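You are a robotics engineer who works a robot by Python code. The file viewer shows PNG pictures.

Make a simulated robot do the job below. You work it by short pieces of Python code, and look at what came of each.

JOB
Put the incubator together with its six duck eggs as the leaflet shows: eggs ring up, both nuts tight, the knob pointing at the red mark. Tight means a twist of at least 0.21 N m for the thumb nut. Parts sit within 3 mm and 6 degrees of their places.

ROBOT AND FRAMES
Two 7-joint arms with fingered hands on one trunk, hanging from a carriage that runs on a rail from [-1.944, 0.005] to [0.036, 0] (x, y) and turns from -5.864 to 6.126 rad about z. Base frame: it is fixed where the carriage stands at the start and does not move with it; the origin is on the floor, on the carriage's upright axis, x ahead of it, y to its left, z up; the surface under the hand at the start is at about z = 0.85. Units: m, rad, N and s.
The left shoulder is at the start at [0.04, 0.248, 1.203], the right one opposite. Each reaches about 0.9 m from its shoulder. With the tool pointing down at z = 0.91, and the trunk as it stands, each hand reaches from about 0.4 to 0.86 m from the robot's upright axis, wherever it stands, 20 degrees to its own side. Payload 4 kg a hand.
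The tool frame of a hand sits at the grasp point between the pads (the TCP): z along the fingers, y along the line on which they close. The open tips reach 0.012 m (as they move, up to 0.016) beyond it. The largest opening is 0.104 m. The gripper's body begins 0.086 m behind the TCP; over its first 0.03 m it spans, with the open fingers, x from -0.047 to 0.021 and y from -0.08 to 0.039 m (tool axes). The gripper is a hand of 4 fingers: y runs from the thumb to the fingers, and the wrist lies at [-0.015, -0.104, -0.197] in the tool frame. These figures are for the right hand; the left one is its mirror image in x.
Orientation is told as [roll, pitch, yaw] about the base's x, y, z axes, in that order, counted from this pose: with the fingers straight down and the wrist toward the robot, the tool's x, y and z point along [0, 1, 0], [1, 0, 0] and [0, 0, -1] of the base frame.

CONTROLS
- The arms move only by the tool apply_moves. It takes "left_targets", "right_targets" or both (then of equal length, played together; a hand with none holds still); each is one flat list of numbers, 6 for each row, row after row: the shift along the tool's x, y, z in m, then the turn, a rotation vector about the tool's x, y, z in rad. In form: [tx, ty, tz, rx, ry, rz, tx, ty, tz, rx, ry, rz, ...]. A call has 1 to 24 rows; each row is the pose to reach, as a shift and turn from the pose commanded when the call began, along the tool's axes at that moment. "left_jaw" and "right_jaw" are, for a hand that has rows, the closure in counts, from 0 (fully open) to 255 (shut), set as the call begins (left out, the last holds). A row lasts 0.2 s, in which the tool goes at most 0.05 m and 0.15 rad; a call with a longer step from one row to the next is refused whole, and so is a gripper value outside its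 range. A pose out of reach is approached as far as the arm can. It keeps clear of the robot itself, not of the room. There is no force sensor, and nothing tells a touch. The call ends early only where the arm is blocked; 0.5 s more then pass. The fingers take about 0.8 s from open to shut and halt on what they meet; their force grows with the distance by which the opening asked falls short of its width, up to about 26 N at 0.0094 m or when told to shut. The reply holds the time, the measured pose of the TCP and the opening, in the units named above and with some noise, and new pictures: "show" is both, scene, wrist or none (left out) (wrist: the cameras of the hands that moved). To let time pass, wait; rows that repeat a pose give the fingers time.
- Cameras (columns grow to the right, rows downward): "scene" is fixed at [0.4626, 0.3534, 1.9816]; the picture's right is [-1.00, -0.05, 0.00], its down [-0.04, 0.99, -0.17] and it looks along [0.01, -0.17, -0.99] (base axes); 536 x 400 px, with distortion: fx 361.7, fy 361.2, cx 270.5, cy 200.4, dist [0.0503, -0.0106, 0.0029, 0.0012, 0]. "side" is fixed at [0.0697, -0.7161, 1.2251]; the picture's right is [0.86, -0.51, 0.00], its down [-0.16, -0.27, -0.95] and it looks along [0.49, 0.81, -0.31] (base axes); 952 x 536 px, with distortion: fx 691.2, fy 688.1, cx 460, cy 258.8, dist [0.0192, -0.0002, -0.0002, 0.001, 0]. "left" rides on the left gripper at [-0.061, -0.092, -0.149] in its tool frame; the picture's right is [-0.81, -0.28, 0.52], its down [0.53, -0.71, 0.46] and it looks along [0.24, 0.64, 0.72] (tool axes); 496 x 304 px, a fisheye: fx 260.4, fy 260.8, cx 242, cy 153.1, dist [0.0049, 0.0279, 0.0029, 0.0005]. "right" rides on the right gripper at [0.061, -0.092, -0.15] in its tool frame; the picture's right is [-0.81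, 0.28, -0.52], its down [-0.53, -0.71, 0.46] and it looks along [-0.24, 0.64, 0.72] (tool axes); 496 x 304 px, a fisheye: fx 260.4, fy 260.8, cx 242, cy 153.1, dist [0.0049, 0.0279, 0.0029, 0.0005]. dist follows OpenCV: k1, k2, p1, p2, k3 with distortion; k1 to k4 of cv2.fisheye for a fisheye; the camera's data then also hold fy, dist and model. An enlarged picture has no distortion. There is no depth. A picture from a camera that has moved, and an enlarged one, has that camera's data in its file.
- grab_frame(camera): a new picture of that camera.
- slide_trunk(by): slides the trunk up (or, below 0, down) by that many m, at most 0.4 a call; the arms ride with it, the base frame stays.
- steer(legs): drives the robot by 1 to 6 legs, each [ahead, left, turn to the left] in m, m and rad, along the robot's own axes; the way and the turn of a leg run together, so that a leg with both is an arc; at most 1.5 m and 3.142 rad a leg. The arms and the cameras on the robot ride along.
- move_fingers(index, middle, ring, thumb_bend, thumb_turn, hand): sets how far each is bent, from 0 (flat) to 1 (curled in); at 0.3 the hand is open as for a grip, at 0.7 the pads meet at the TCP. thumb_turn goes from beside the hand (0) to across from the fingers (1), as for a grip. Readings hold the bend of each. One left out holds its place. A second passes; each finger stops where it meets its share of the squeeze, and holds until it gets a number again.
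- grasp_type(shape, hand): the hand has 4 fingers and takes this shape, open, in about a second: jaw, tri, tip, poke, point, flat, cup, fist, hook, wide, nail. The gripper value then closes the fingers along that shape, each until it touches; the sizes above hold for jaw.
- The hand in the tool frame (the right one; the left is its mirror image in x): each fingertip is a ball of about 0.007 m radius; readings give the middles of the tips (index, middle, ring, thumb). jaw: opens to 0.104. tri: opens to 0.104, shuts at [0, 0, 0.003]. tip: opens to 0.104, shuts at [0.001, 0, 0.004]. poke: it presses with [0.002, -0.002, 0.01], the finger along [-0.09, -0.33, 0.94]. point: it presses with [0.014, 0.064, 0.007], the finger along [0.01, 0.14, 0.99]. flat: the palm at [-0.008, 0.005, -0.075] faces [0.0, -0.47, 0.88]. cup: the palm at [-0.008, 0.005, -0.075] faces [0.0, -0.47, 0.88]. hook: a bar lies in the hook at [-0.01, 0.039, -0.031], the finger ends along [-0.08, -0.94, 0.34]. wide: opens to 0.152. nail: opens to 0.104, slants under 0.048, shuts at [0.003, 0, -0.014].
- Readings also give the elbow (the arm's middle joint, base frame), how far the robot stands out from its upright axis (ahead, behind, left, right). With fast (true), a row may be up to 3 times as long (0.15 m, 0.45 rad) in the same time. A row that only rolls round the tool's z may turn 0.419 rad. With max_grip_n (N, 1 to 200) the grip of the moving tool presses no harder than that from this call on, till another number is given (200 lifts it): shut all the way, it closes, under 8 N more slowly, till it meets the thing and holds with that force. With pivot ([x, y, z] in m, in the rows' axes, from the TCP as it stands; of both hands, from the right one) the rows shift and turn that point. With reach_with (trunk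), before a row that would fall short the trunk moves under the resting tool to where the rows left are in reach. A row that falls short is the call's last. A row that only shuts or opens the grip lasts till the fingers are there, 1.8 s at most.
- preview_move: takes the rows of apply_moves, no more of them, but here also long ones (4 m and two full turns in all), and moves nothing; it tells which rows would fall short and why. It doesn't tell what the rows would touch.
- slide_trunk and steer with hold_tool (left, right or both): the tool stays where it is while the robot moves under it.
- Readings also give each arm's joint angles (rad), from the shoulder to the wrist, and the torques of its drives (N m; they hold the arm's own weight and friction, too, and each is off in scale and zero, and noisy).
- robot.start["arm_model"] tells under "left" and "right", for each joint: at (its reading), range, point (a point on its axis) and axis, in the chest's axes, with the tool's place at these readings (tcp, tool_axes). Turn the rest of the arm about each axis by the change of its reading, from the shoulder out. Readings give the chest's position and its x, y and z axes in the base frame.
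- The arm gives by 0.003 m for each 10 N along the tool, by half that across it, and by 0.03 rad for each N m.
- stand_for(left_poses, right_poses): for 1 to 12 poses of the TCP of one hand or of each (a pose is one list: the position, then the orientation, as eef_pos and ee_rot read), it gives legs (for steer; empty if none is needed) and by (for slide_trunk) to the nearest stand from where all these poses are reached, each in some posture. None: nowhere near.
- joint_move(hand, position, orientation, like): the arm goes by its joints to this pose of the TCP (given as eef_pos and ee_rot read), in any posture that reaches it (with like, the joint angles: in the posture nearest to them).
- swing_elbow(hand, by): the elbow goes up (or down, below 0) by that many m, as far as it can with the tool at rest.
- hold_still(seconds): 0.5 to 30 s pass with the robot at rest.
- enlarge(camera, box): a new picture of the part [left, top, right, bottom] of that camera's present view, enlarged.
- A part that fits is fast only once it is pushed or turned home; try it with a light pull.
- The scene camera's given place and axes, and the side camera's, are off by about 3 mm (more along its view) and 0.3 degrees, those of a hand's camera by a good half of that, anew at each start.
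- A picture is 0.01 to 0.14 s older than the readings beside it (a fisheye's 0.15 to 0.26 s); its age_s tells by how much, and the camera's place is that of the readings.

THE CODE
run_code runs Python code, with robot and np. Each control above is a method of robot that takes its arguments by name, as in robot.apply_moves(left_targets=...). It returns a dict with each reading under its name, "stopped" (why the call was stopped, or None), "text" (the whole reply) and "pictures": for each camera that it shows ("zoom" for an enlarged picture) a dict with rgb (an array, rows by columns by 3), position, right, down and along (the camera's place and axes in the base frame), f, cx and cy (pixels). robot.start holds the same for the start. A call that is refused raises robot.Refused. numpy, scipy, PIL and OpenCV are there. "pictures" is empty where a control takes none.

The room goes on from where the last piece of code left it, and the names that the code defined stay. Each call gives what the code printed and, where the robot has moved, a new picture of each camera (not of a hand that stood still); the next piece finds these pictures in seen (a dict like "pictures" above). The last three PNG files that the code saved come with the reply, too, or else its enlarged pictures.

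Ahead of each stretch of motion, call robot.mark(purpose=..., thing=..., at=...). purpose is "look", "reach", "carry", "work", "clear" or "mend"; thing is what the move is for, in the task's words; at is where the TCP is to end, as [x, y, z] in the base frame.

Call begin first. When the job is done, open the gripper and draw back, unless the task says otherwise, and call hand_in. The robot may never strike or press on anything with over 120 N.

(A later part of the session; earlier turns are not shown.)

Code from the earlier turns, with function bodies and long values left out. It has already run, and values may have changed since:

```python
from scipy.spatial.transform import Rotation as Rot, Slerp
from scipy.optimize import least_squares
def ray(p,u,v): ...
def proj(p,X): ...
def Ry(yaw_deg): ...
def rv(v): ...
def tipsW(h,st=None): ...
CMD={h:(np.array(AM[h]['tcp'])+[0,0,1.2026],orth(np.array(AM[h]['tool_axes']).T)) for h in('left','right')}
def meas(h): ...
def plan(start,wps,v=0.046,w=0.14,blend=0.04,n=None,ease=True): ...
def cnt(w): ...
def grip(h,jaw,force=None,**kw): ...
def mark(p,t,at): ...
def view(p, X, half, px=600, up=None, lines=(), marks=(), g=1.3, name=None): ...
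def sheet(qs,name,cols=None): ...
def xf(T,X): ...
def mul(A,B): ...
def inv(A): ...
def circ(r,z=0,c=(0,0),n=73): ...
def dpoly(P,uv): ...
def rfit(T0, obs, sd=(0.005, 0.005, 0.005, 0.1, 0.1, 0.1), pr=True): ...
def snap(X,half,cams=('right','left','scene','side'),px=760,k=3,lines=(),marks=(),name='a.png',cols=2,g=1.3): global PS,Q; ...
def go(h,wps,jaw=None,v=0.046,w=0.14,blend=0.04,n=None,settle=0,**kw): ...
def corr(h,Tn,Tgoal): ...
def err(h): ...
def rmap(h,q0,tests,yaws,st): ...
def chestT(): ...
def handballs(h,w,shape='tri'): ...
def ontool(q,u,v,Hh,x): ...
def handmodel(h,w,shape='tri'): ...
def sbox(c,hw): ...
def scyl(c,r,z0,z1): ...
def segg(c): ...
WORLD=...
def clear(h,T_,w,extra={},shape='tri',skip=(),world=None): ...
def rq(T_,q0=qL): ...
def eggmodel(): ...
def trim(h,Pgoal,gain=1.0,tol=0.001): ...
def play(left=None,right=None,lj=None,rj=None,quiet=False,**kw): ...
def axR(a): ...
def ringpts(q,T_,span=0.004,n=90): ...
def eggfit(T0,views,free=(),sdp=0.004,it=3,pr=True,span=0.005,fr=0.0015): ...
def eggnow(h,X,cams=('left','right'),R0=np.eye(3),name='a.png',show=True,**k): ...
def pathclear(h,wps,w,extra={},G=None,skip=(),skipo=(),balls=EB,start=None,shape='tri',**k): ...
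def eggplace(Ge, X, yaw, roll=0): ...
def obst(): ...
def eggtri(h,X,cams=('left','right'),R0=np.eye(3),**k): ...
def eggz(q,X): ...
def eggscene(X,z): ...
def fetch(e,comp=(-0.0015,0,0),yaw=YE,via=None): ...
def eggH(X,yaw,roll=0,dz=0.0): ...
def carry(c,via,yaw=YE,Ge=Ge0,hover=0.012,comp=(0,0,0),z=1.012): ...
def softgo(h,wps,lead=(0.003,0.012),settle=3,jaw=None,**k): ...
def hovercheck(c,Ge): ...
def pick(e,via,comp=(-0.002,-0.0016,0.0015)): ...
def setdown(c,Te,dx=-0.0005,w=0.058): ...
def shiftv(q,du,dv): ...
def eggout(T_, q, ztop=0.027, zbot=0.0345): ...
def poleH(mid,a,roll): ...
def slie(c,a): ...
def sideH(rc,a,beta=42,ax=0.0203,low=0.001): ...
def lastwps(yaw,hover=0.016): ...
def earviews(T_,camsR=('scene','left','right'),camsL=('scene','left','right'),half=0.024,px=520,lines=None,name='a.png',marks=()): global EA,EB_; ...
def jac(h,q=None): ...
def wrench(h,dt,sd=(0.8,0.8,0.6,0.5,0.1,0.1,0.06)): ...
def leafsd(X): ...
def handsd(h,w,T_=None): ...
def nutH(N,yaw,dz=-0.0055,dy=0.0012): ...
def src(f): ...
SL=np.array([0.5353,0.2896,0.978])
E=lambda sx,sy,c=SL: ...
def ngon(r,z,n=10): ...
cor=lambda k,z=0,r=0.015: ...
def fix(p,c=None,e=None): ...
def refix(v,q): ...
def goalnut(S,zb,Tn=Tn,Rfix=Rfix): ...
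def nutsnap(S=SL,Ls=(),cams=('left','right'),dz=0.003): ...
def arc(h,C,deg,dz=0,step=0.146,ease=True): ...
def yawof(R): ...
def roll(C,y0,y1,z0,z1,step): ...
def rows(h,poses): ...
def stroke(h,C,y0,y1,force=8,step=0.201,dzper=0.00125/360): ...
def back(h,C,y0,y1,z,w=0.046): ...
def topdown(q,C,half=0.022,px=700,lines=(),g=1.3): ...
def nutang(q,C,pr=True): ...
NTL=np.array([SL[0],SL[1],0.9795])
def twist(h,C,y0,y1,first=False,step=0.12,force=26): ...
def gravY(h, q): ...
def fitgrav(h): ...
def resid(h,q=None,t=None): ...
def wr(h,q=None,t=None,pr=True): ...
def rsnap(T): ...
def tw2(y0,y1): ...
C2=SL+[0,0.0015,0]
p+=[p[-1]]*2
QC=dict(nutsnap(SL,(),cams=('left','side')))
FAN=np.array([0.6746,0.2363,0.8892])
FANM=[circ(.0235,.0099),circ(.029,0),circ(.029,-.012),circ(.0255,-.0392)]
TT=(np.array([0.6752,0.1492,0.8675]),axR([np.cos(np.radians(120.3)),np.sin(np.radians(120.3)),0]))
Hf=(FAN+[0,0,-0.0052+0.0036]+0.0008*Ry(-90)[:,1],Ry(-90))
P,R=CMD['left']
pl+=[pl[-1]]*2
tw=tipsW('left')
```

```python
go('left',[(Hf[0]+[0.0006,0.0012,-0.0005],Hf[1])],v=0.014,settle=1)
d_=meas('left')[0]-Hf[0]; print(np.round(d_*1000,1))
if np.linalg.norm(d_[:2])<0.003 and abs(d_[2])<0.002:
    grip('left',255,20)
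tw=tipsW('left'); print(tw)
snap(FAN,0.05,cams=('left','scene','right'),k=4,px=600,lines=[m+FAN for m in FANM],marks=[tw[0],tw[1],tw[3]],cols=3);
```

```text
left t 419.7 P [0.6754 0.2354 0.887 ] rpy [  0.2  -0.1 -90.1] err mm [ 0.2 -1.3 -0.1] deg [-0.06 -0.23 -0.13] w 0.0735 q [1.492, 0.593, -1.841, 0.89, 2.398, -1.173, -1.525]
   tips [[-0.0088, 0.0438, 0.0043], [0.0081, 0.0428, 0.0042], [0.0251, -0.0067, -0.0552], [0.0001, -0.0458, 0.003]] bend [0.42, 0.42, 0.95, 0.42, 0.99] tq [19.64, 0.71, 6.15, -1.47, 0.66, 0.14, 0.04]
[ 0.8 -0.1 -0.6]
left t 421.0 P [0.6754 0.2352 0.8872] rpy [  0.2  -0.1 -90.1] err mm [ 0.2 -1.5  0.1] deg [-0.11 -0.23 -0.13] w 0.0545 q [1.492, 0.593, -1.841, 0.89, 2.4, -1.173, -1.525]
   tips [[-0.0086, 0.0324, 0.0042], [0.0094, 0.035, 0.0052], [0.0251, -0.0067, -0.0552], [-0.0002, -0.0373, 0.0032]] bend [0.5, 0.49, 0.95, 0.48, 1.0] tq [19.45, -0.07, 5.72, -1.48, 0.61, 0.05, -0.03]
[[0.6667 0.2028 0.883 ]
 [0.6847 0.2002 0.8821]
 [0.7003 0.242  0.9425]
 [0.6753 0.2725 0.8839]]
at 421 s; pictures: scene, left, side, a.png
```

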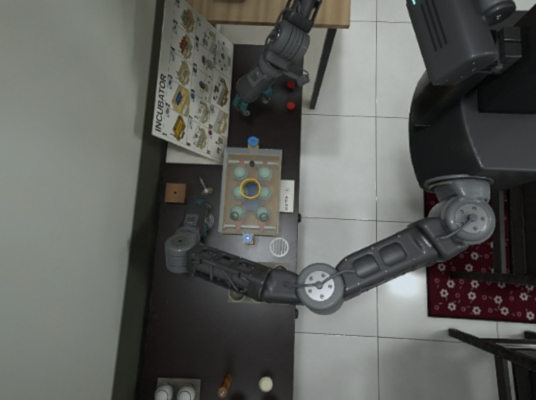

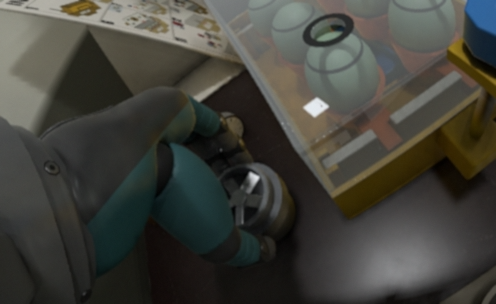

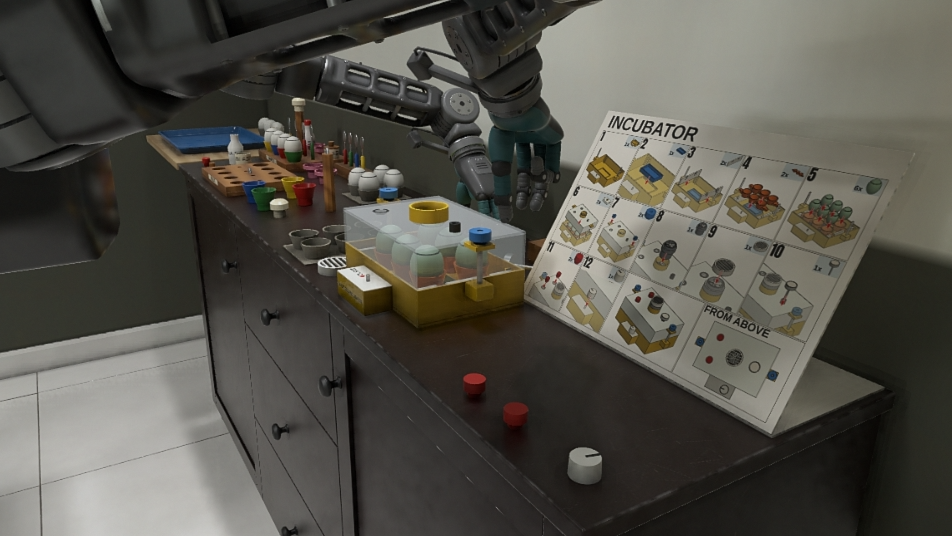

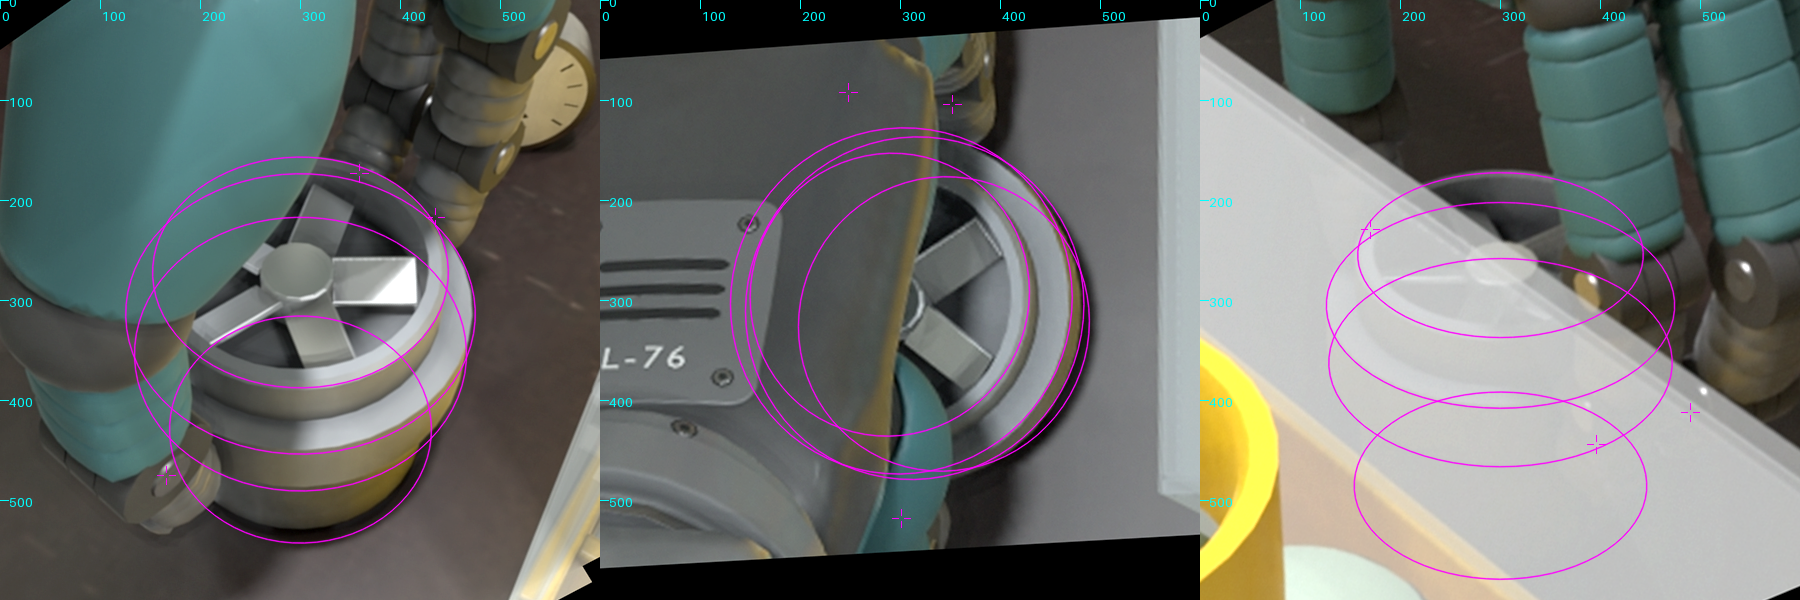

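```python
COL=np.array([0.5346,0.1497,0.9827])
GF=mul(inv(meas('left')),(FAN,np.eye(3)))
Tg=(COL+[0,0,0.0392+0.008],np.eye(3)); Hh=mul(Tg,inv(GF)); Hh=(Hh[0]+[0,0.0015,0],Ry(-90))
P,R=CMD['left']
wps=[(np.array([P[0]+0.003,P[1],1.035]),R),(np.array([0.56,0.165,1.06]),R),(Hh[0]+[0,0,0.012],R),Hh]
FB=np.array([[0.012*np.cos(a),0.012*np.sin(a),z,0.017] for a in np.arange(0,6.28,.785) for z in (-0.024,-0.01)])
pathclear('left',wps,0.055,G=GF,balls=FB,skip=('fan',),skipo=('fan','table'),blend=0.035)
WORLD.pop('fan')
mark('carry','fan',COL+[0,0,0.01])
softgo('left',wps,lead=(0.0005,0.003,0.012),blend=0.035)
Tf=mul(meas('left'),GF); print(np.round((Tf[0]-COL)*1000,1))
COLM=[circ(.0291)+COL,circ(.026)+COL]
snap(COL+[0,0,0.022],0.052,cams=('left','side','right','scene'),k=6,px=850,lines=[xf(Tf,m) for m in FANM]+COLM);
```

```text
clear hand (30.9, 'table', 0) load (5.9, 'collar', 33) of 34
left t 423.9 P [0.5326 0.1486 1.0289] rpy [  0.2  -0.1 -90.1] err mm [-2.8 -1.5  1. ] deg [-0.11 -0.23 -0.13] w 0.047 q [1.874, 0.908, -1.913, 1.766, 2.246, -1.0, -0.942]
   tips [[-0.0098, 0.0312, 0.004], [0.0089, 0.0328, 0.0041], [0.0242, -0.0045, -0.0645], [-0.0002, -0.033, 0.0027]] bend [0.51, 0.51, 1.0, 0.55, 1.0] tq [14.71, -2.66, 8.6, -2.23, 0.61, 0.47, -0.06]
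[-2.8  0.  48.2]
at 424 s; pictures: scene, left, side, a.png
```

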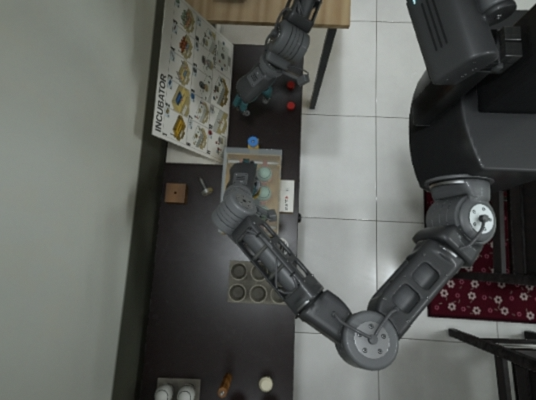

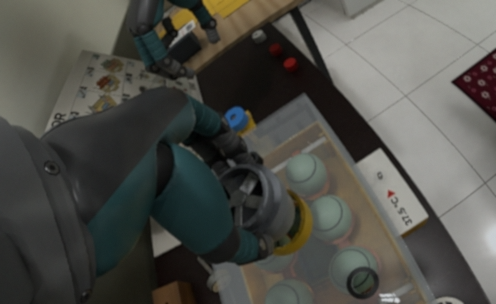

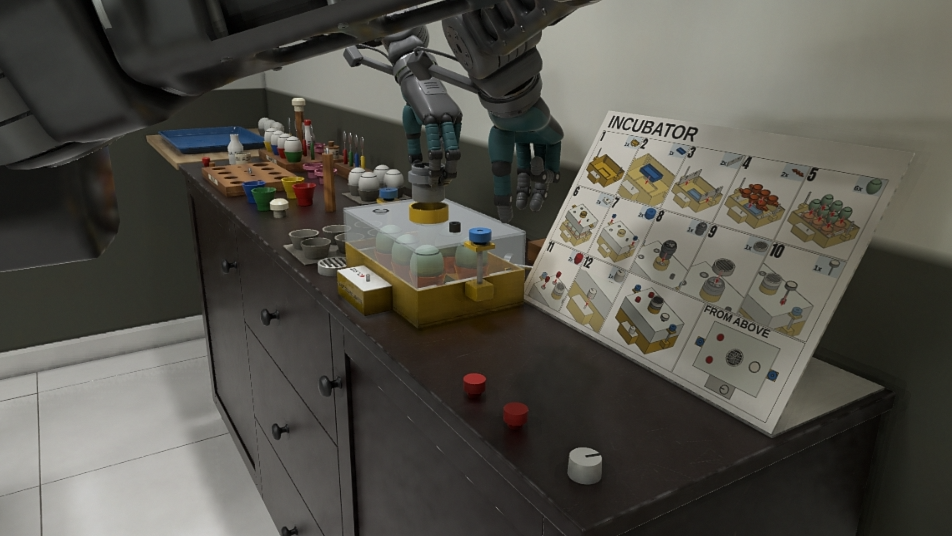

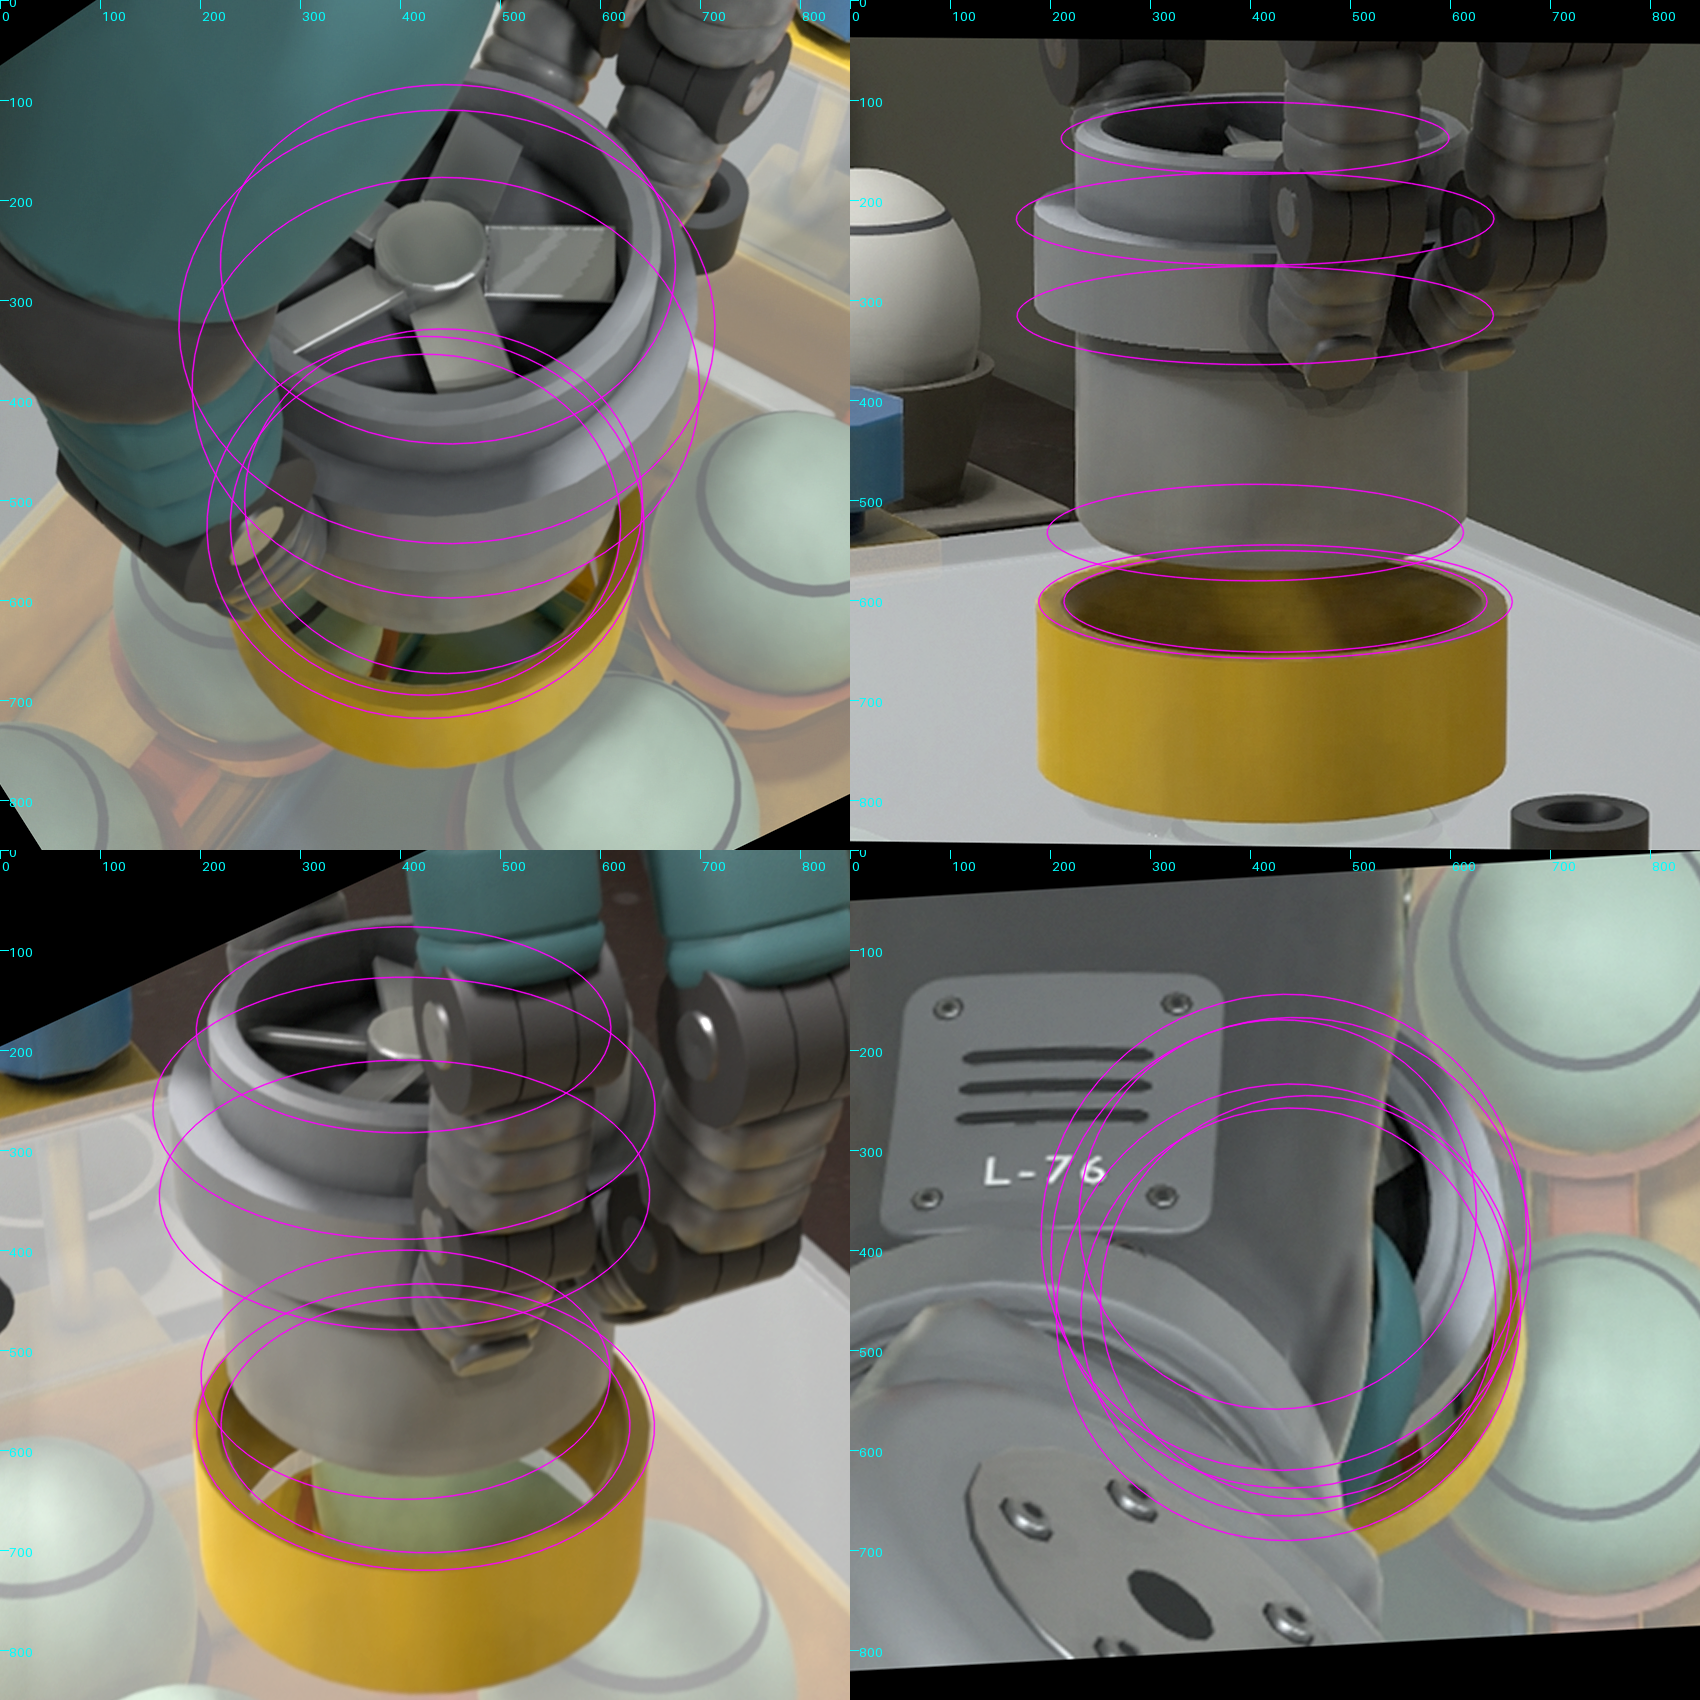

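```python
def alignp(q,obs,pr=True):
    def f(x):
        q2=shiftv(q,*x); r=[]
        for uv,G in obs:
            G=np.asarray(G,float)
            r+=list(proj(q2,G)-uv) if G.ndim==1 else [dpoly(proj(q2,G),np.array(uv,float))]
        return np.array(r+[x[0]*.01,x[1]*.01])
    s=least_squares(f,[0.3,0.3]); 
    if pr: print(q['cam'],'shift px',np.round(s.x,1),'res',np.round(s.fun[:-2],1))
    return shiftv(q,*s.x)
CT=circ(.029)+COL; CB=circ(.029,-.0202)+COL
qs=alignp(Q['side'],[((187,604),CT),((657,604),CT),((422,660),CT),((422,823),CB)])
qr=alignp(Q['right'],[((194,575),CT),((649,575),CT),((421,720),CT),((421,843),CB)])
ql=alignp(Q['left'],[((430,769),CB),((430,712),CT),((643,510),CT),((234,618),CT)])
FANM=[circ(.024,.009),circ(.029,0),circ(.029,-.012),circ(.024,-.0375),circ(.0225,.010),circ(.0225,-.039)]
obs=[(qs,(227,142),FANM[0]),(qs,(618,138),FANM[0]),(qs,(185,208),FANM[1]),(qs,(185,305),FANM[2]),(qs,(350,243),FANM[1]),(qs,(350,350),FANM[2]),(qs,(226,515),FANM[3]),(qs,(618,515),FANM[3]),
 (qr,(169,250),FANM[1]),(qr,(300,345),FANM[1]),(qr,(209,180),FANM[0]),(qr,(224,510),FANM[3]),(qr,(614,510),FANM[3]),(qr,(420,626),FANM[3]),
 (ql,(450,515),FANM[1]),(ql,(450,572),FANM[2]),(ql,(440,633),FANM[3]),(ql,(697,320),FANM[1]),(ql,(674,260),FANM[0]),(ql,(440,425),FANM[0])]
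Tf2=rfit(Tf,obs,sd=(.005,.005,.005,.05,.05,.001))
print('bottom-collar',np.round((xf(Tf2,[0,0,-.039])-COL)*1000,1),'axis',Tf2[1][:,2])
sheet([view(q_,COL+[0,0,0.022],0.052,640,lines=[xf(Tf2,m) for m in FANM[:4]]+[CT,CB]) for q_ in(ql,qs,qr)],'a.png')
```

```text
side shift px [-3.   2.1] res [-0.8 -0.9  0.1 -0. ]
right shift px [-3.5  0.8] res [-0.6 -0.6  0.1 -0.1]
left shift px [-1.  -5.3] res [-1.3  0.2  1.8  2.1]
fit [0.5339 0.1487 1.0321] rot [-2.   1.2 -0. ] res mm [ 0.  -0.1 -0.3 -0.2 -0.3  0.6 -0.2  0.2 -0.  -1.2 -0.   0.1  0.   0.3 -0.1  0.2  0.6 -0.5  1.3 -0.2]
bottom-collar [-1.5 -2.4 10.4] axis [0.0212 0.0352 0.9992]
at 424 s; pictures: a.png
```

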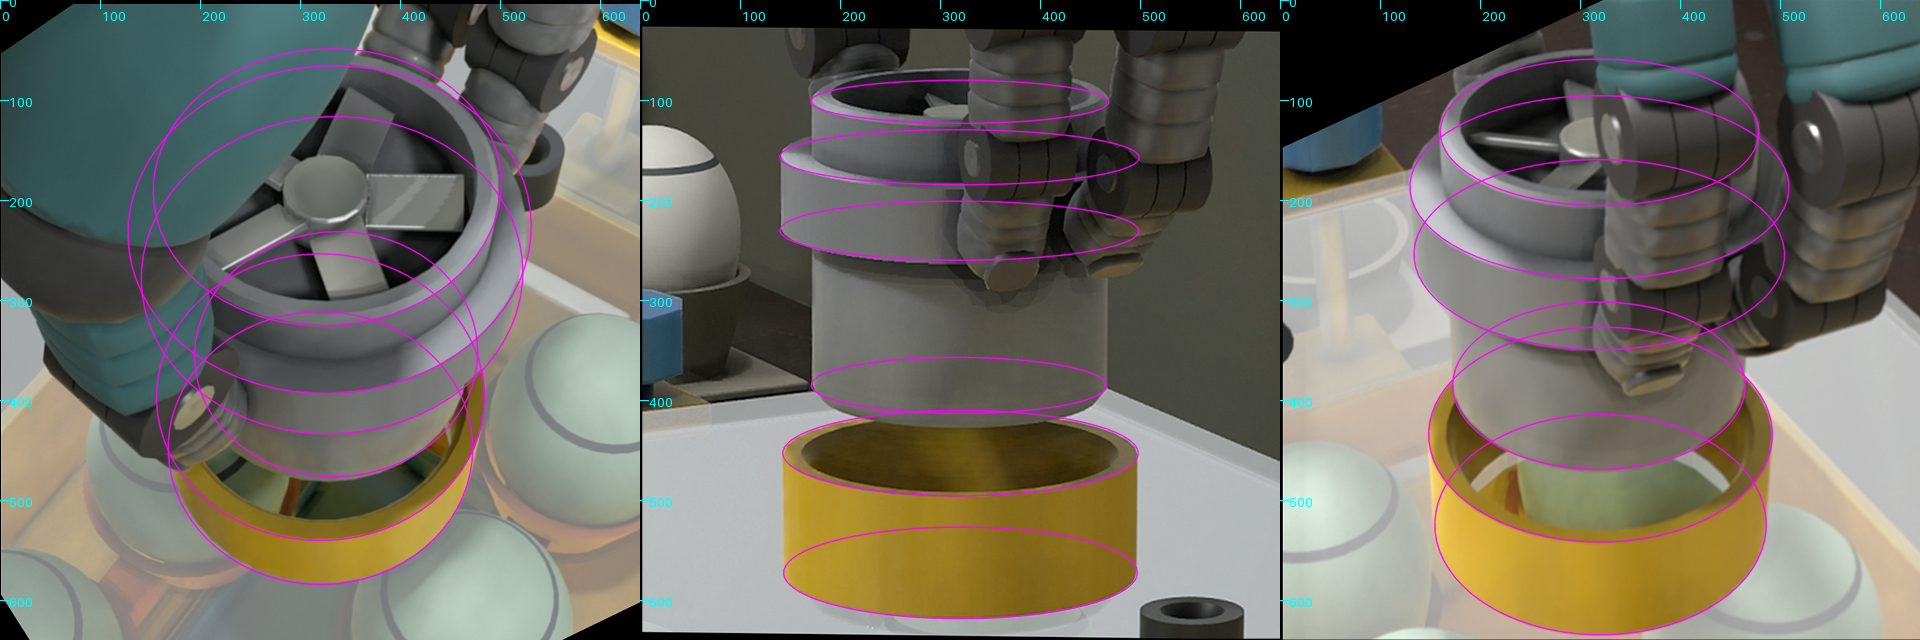

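```python
def cylfit(T0,obs,sil,sd=(.005,.005,.005,.05,.05,.001),pr=True):
    # obs: (view,pixel,point/polyline); sil: (view,pixel,radius): the ray grazes a cylinder about the part's z axis
    def TT_(x): return (T0[0]+x[:3],rv(x[3:])@T0[1])
    def res(x):
        T_=TT_(x); r=[]
        for q,uv,G in obs:
            G=np.asarray(G,float); k=np.linalg.norm(T_[0]-q['position'])/q['f']*1000
            if G.ndim==1: r+=list((proj(q,xf(T_,G))-uv)*k/.4)
            else: r.append(dpoly(proj(q,xf(T_,G)),np.array(uv,float))*k/.4)
        for q,uv,rad in sil:
            o,d=ray(q,*uv); n=np.cross(d,T_[1][:,2]); n/=np.linalg.norm(n); r.append((abs((o-T_[0])@n)-rad)*1000/.2)
        return np.concatenate([r,x/np.array(sd)])
    s=least_squares(res,np.zeros(6),x_scale=[.001]*3+[.02]*3); T_=TT_(s.x)
    if pr: print('fit',T_[0],'axis',T_[1][:,2],'res',np.round(s.fun[:-6],1))
    return T_
sil=[(qs,(227,160),.024),(qs,(618,138),.024),(qs,(185,260),.029),(qs,(226,360),.024),(qs,(226,500),.024),(qs,(618,500),.024),(qr,(170,290),.029),(qr,(210,205),.024),(qr,(224,480),.024),(qr,(614,490),.024),(ql,(697,320),.029),(ql,(674,270),.024)]
obs=[(qs,(350,243),FANM[1]),(qs,(350,350),FANM[2]),(qs,(400,93),FANM[4]),(qs,(422,570),FANM[5]),(qr,(300,345),FANM[1]),(qr,(420,626),FANM[3]),(ql,(450,515),FANM[1]),(ql,(450,572),FANM[2]),(ql,(440,633),FANM[3]),(ql,(440,425),FANM[0])]
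Tf2=cylfit(Tf,obs,sil)
print('bottom-collar',np.round((xf(Tf2,[0,0,-.039])-COL)*1000,1))
sheet([view(q_,COL+[0,0,0.022],0.052,640,lines=[xf(Tf2,m) for m in FANM[:4]]+[CT,CB]) for q_ in(ql,qs,qr)],'a.png')
```

```text
fit [0.5339 0.1485 1.0323] axis [0.0096 0.0166 0.9998] res [-1.7  0.5  1.1  2.7 -3.9  1.2  0.7  1.3  1.6  0.8 -2.2 -0.8 -1.4 -1.  -0.7  0.4  0.8  0.1  0.6 -1.  -3.2  5.2]
bottom-collar [-1.1 -1.9 10.6]
at 424 s; pictures: a.png
```

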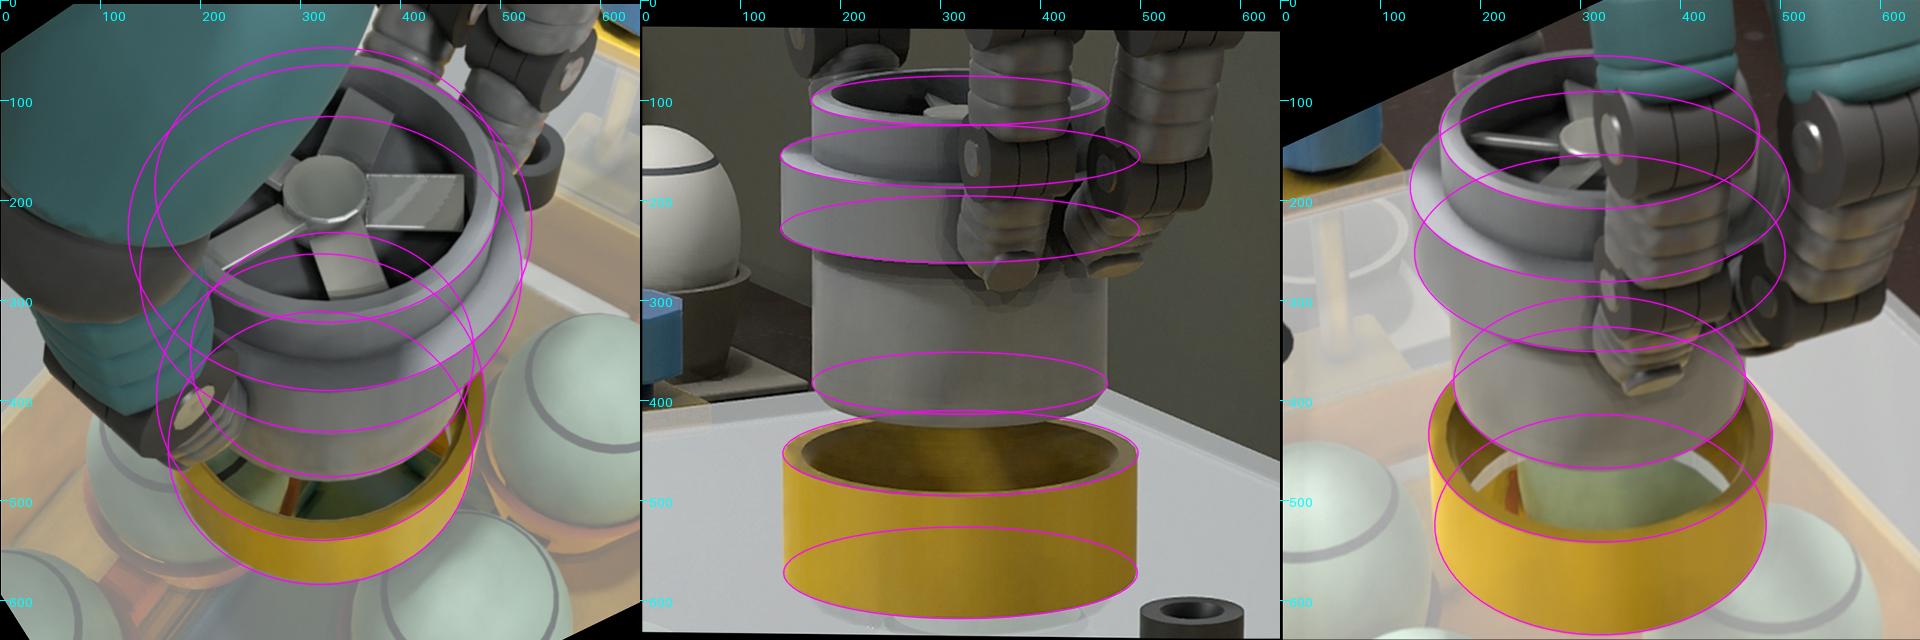

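```python
Rf=rv(0.6*Rot.from_matrix(axR(Tf2[1][:,2]).T).as_rotvec())
GF=mul(inv(meas('left')),Tf2)
def goalfan(zb): return (COL+[0,0,0.039+zb],Rf@Tf2[1])
A=[corr('left',Tf2,goalfan(z)) for z in (0.006,0.001,-0.004,-0.010,-0.016,-0.019)]
play(left=A+[A[-1]]); wr('left')
Tf3=mul(meas('left'),GF); print(np.round((xf(Tf3,[0,0,-.039])-COL)*1000,1))
snap(COL+[0,0,0.005],0.05,cams=('left','side','right'),k=6,px=620,lines=[xf(Tf3,m) for m in FANM[:3]],cols=3);
```

```text
move mm [ 0.8  1.3 -4.6] rpy [  0.3   0.6 -90. ]
move mm [ 0.8  1.3 -9.6] rpy [  0.3   0.6 -90. ]
move mm [  0.8   1.3 -14.6] rpy [  0.3   0.6 -90. ]
move mm [  0.8   1.3 -20.6] rpy [  0.3   0.6 -90. ]
move mm [  0.8   1.3 -26.6] rpy [  0.3   0.6 -90. ]
move mm [  0.8   1.3 -29.6] rpy [  0.3   0.6 -90. ]
left t 425.7 P [0.5358 0.1488 0.998 ] rpy [  0.    0.3 -90.2] err mm [-0.4 -2.6 -0.3] deg [-0.23  0.33 -0.18] w 0.0468 q [1.817, 0.902, -1.92, 1.756, 2.215, -0.963, -0.965]
   tips [[-0.0089, 0.0327, 0.0045], [0.0086, 0.0315, 0.0039], [0.0242, -0.0045, -0.0645], [-0.0008, -0.0323, 0.0033]] bend [0.51, 0.51, 1.0, 0.55, 0.99] tq [14.69, -1.64, 7.99, -2.33, -0.03, 0.48, -0.13]
res [-0.87  0.29 -0.48 -0.82 -0.48  0.   -0.11] F [-1.5 -1.1  1.6] M [-0.01 -0.01  0.06] +- [0.55 0.59 0.73 0.08]
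[  1.9  -1.4 -20.3]
at 426 s; pictures: scene, left, side, a.png
```

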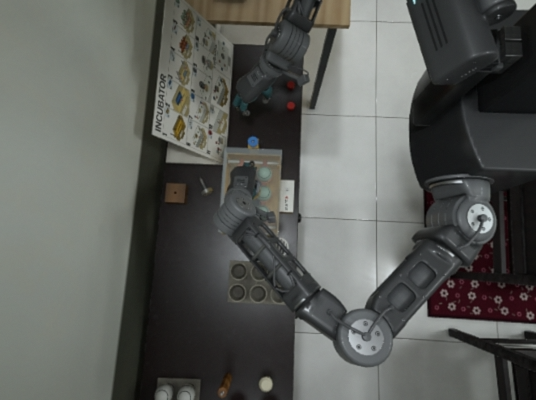

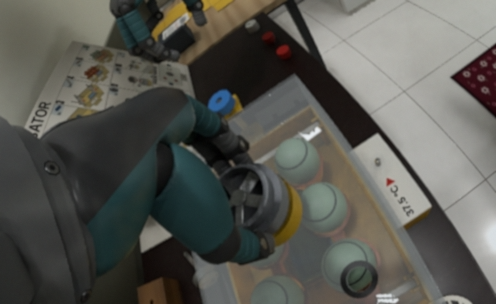

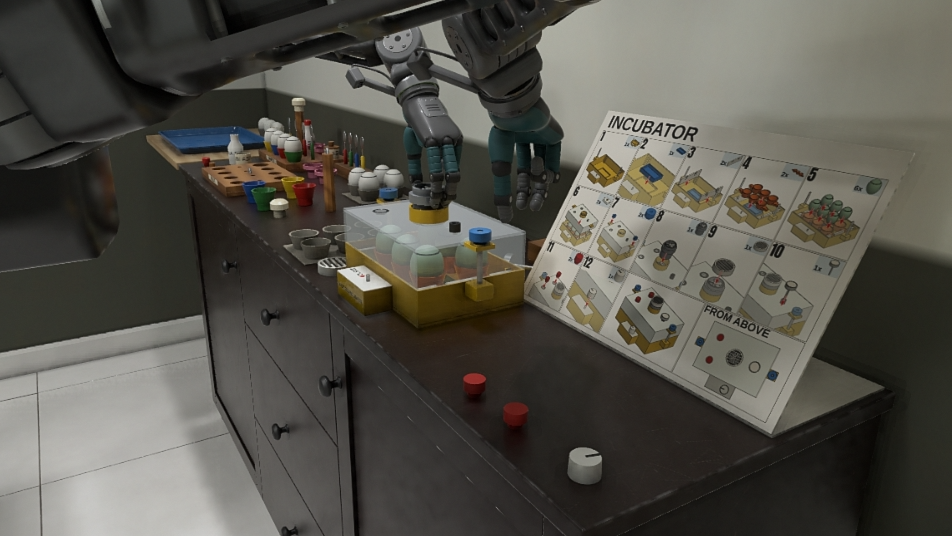

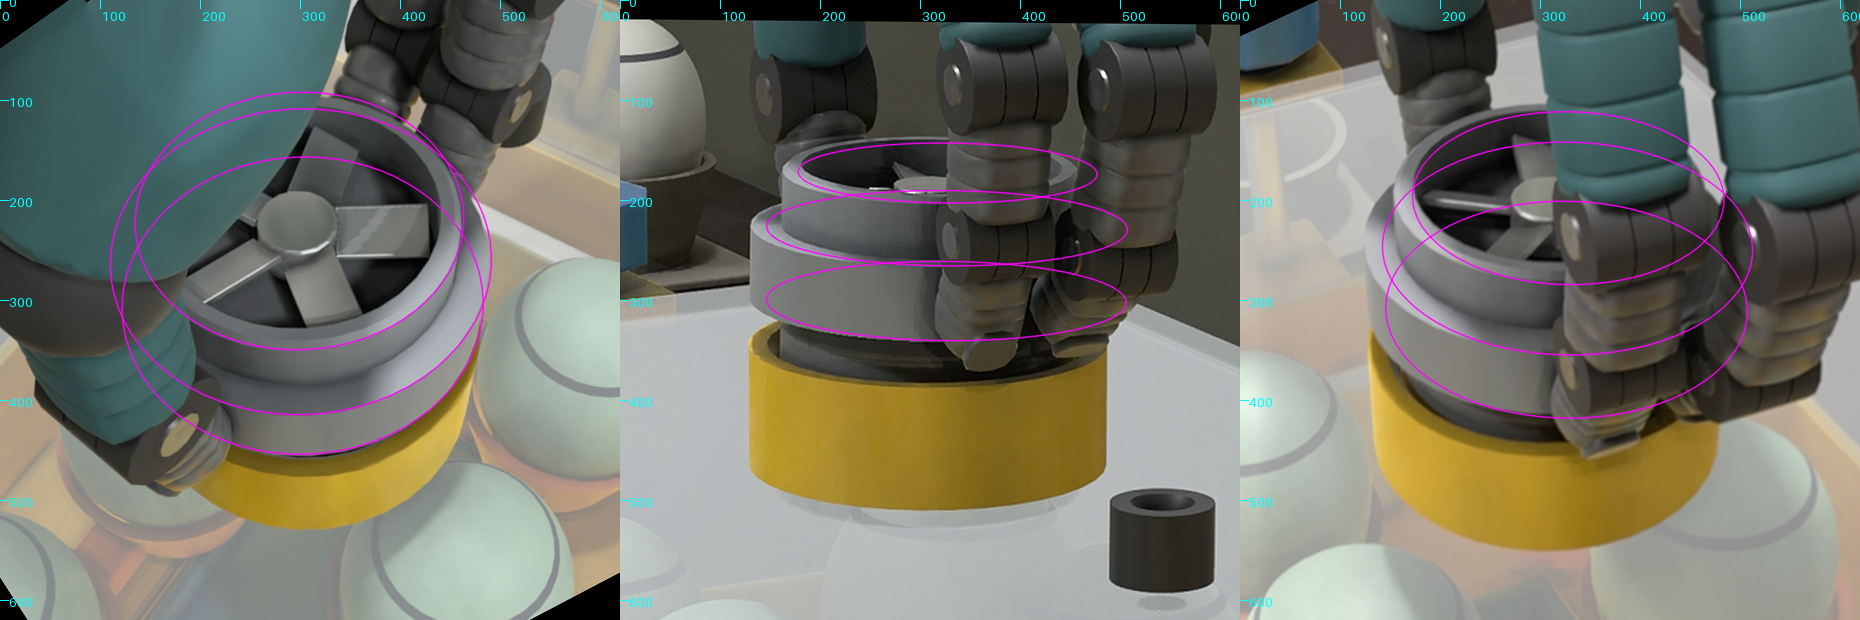

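```python
P,R=CMD['left']; dd=np.array([-0.0004,0.0,0])
mark('work','fan',P+[0,0,-0.007])
play(left=[(P+dd+[0,0,-z],R) for z in (0.003,0.006,0.008,0.010,0.011,0.011)],max_grip_n=26); wr('left')
FH=(COL+[0,0,0.012],np.eye(3))
def fansnap(): return snap(COL+[0,0,0.005],0.042,cams=('left','side','right'),k=6,px=620,lines=[xf(FH,m) for m in FANM[:3]],cols=3)
fansnap();
```

```text
left t 427.0 P [0.535  0.1487 0.9904] rpy [  0.2   0.3 -90.1] err mm [-0.8 -2.7  3.1] deg [-0.23  0.1  -0.07] w 0.045 q [1.829, 0.895, -1.953, 1.758, 2.229, -0.941, -0.983]
   tips [[-0.0089, 0.0327, 0.0045], [0.0089, 0.0321, 0.0041], [0.0242, -0.0045, -0.0645], [-0.002, -0.0334, 0.0031]] bend [0.51, 0.51, 1.0, 0.55, 0.99] tq [12.86, -1.21, 6.23, -2.76, -0.69, 0.64, -0.23]
res [-2.75  0.8  -2.19 -1.23 -1.14  0.17 -0.21] F [-3.4 -1.2  6.4] M [-0.01  0.02  0.02] +- [0.55 0.59 0.74 0.08]
at 427 s; pictures: scene, left, side, a.png
```

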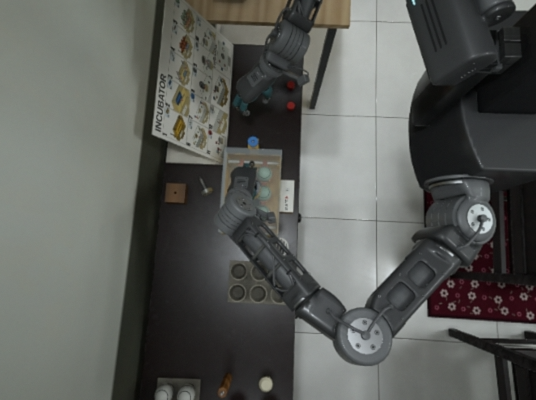

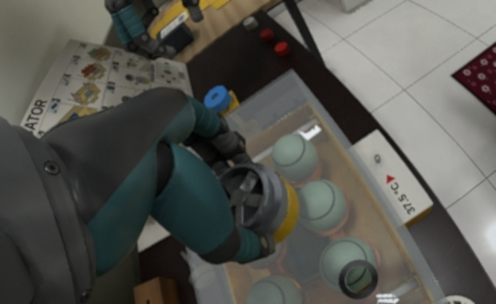

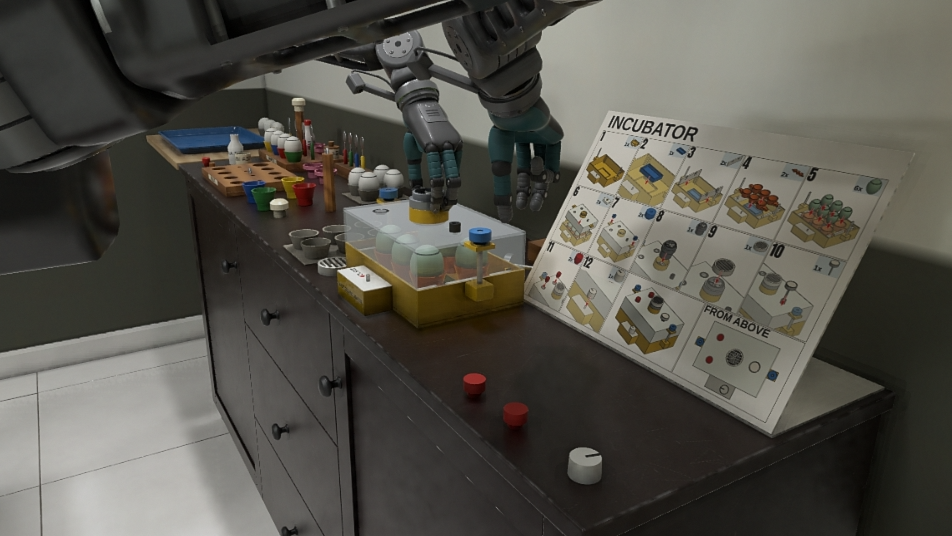

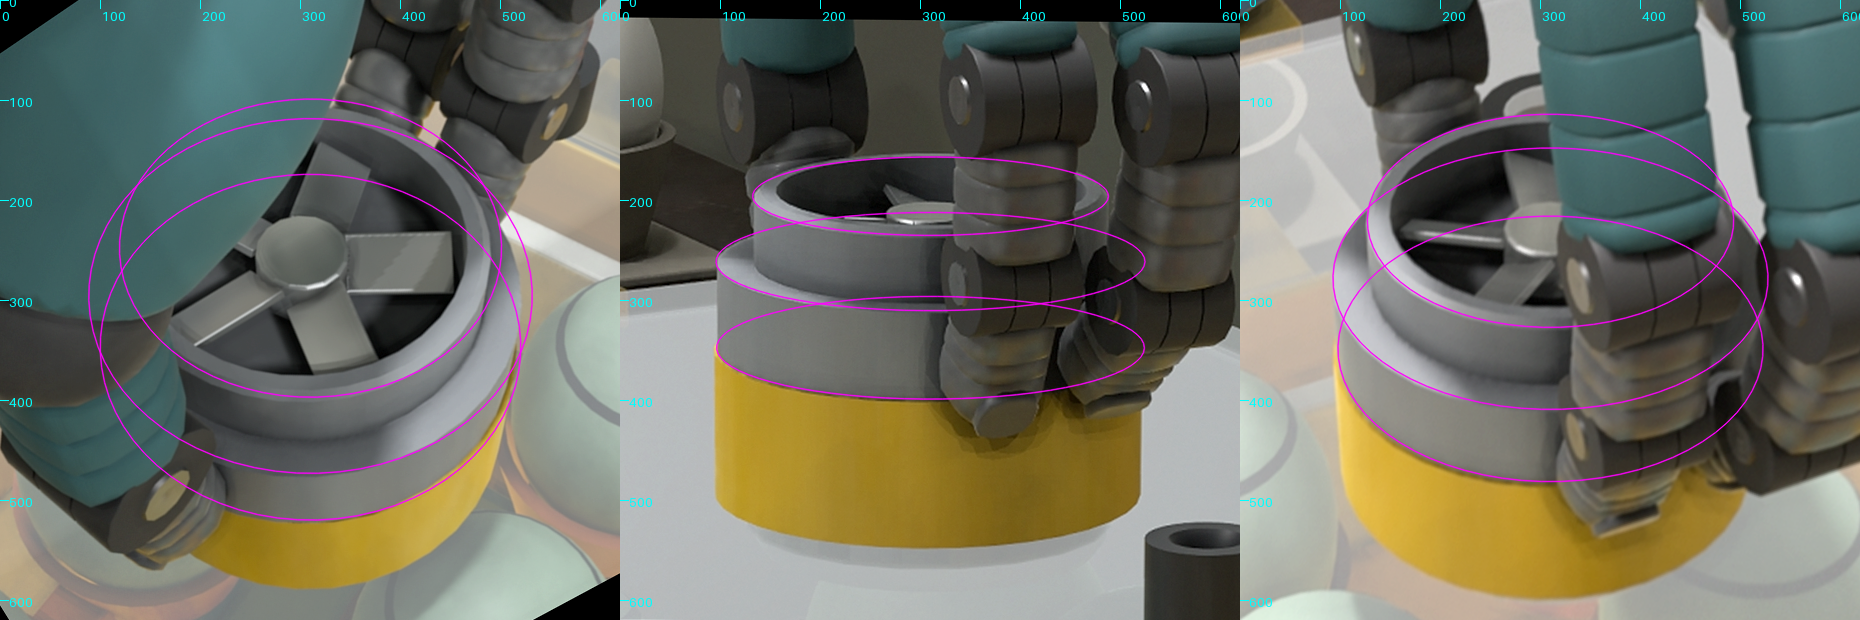

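```python
P,R=CMD['left']; zrel=meas('left')[0][2]+0.0003
play(left=[(P+[-0.0005,0,-z],R) for z in (0.002,0.004,0.004)]); wr('left')
P2=np.array([P[0]-0.0005,P[1]-0.0005,zrel])
play(left=[(P2+[0,0,-0.002],R),(P2+[0,0,0.001],R),(P2+[0,0,0.0025],R),(P2+[0,0,0.0025],R)]); wr('left')
fansnap();
```

```text
left t 427.8 P [0.5351 0.1486 0.99  ] rpy [  0.2   0.2 -90.1] err mm [-0.2 -2.8  6.7] deg [-0.34  0.1  -0.07] w 0.0448 q [1.827, 0.895, -1.951, 1.758, 2.227, -0.939, -0.981]
   tips [[-0.0089, 0.0327, 0.0045], [0.0089, 0.0321, 0.0041], [0.0242, -0.0045, -0.0645], [-0.002, -0.0334, 0.0031]] bend [0.51, 0.51, 1.0, 0.55, 0.99] tq [11.09, -1.28, 3.84, -3.38, -1.29, 0.82, -0.38]
res [-4.52  0.72 -4.59 -1.86 -1.73  0.35 -0.36] F [-5.6 -0.8 12.2] M [0.03 0.01 0.04] +- [0.55 0.59 0.74 0.08]
left t 428.7 P [0.534  0.15   0.9923] rpy [ -0.1   0.3 -90.1] err mm [-1.3 -0.9 -0.9] deg [-0.23  0.44 -0.07] w 0.0447 q [1.829, 0.895, -1.946, 1.756, 2.227, -0.949, -0.976]
   tips [[-0.0089, 0.0327, 0.0045], [0.0089, 0.0321, 0.0041], [0.0242, -0.0045, -0.0645], [0.0002, -0.0326, 0.0038]] bend [0.51, 0.51, 1.0, 0.55, 1.0] tq [15.92, -1.82, 9.21, -3.6, 0.04, 0.88, -0.17]
res [ 0.32  0.19  0.78 -2.05 -0.41  0.41 -0.15] F [-3.3 -1.1 -0.8] M [ 0.01 -0.06  0.08] +- [0.55 0.59 0.73 0.08]
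at 429 s; pictures: scene, side, a.png
```

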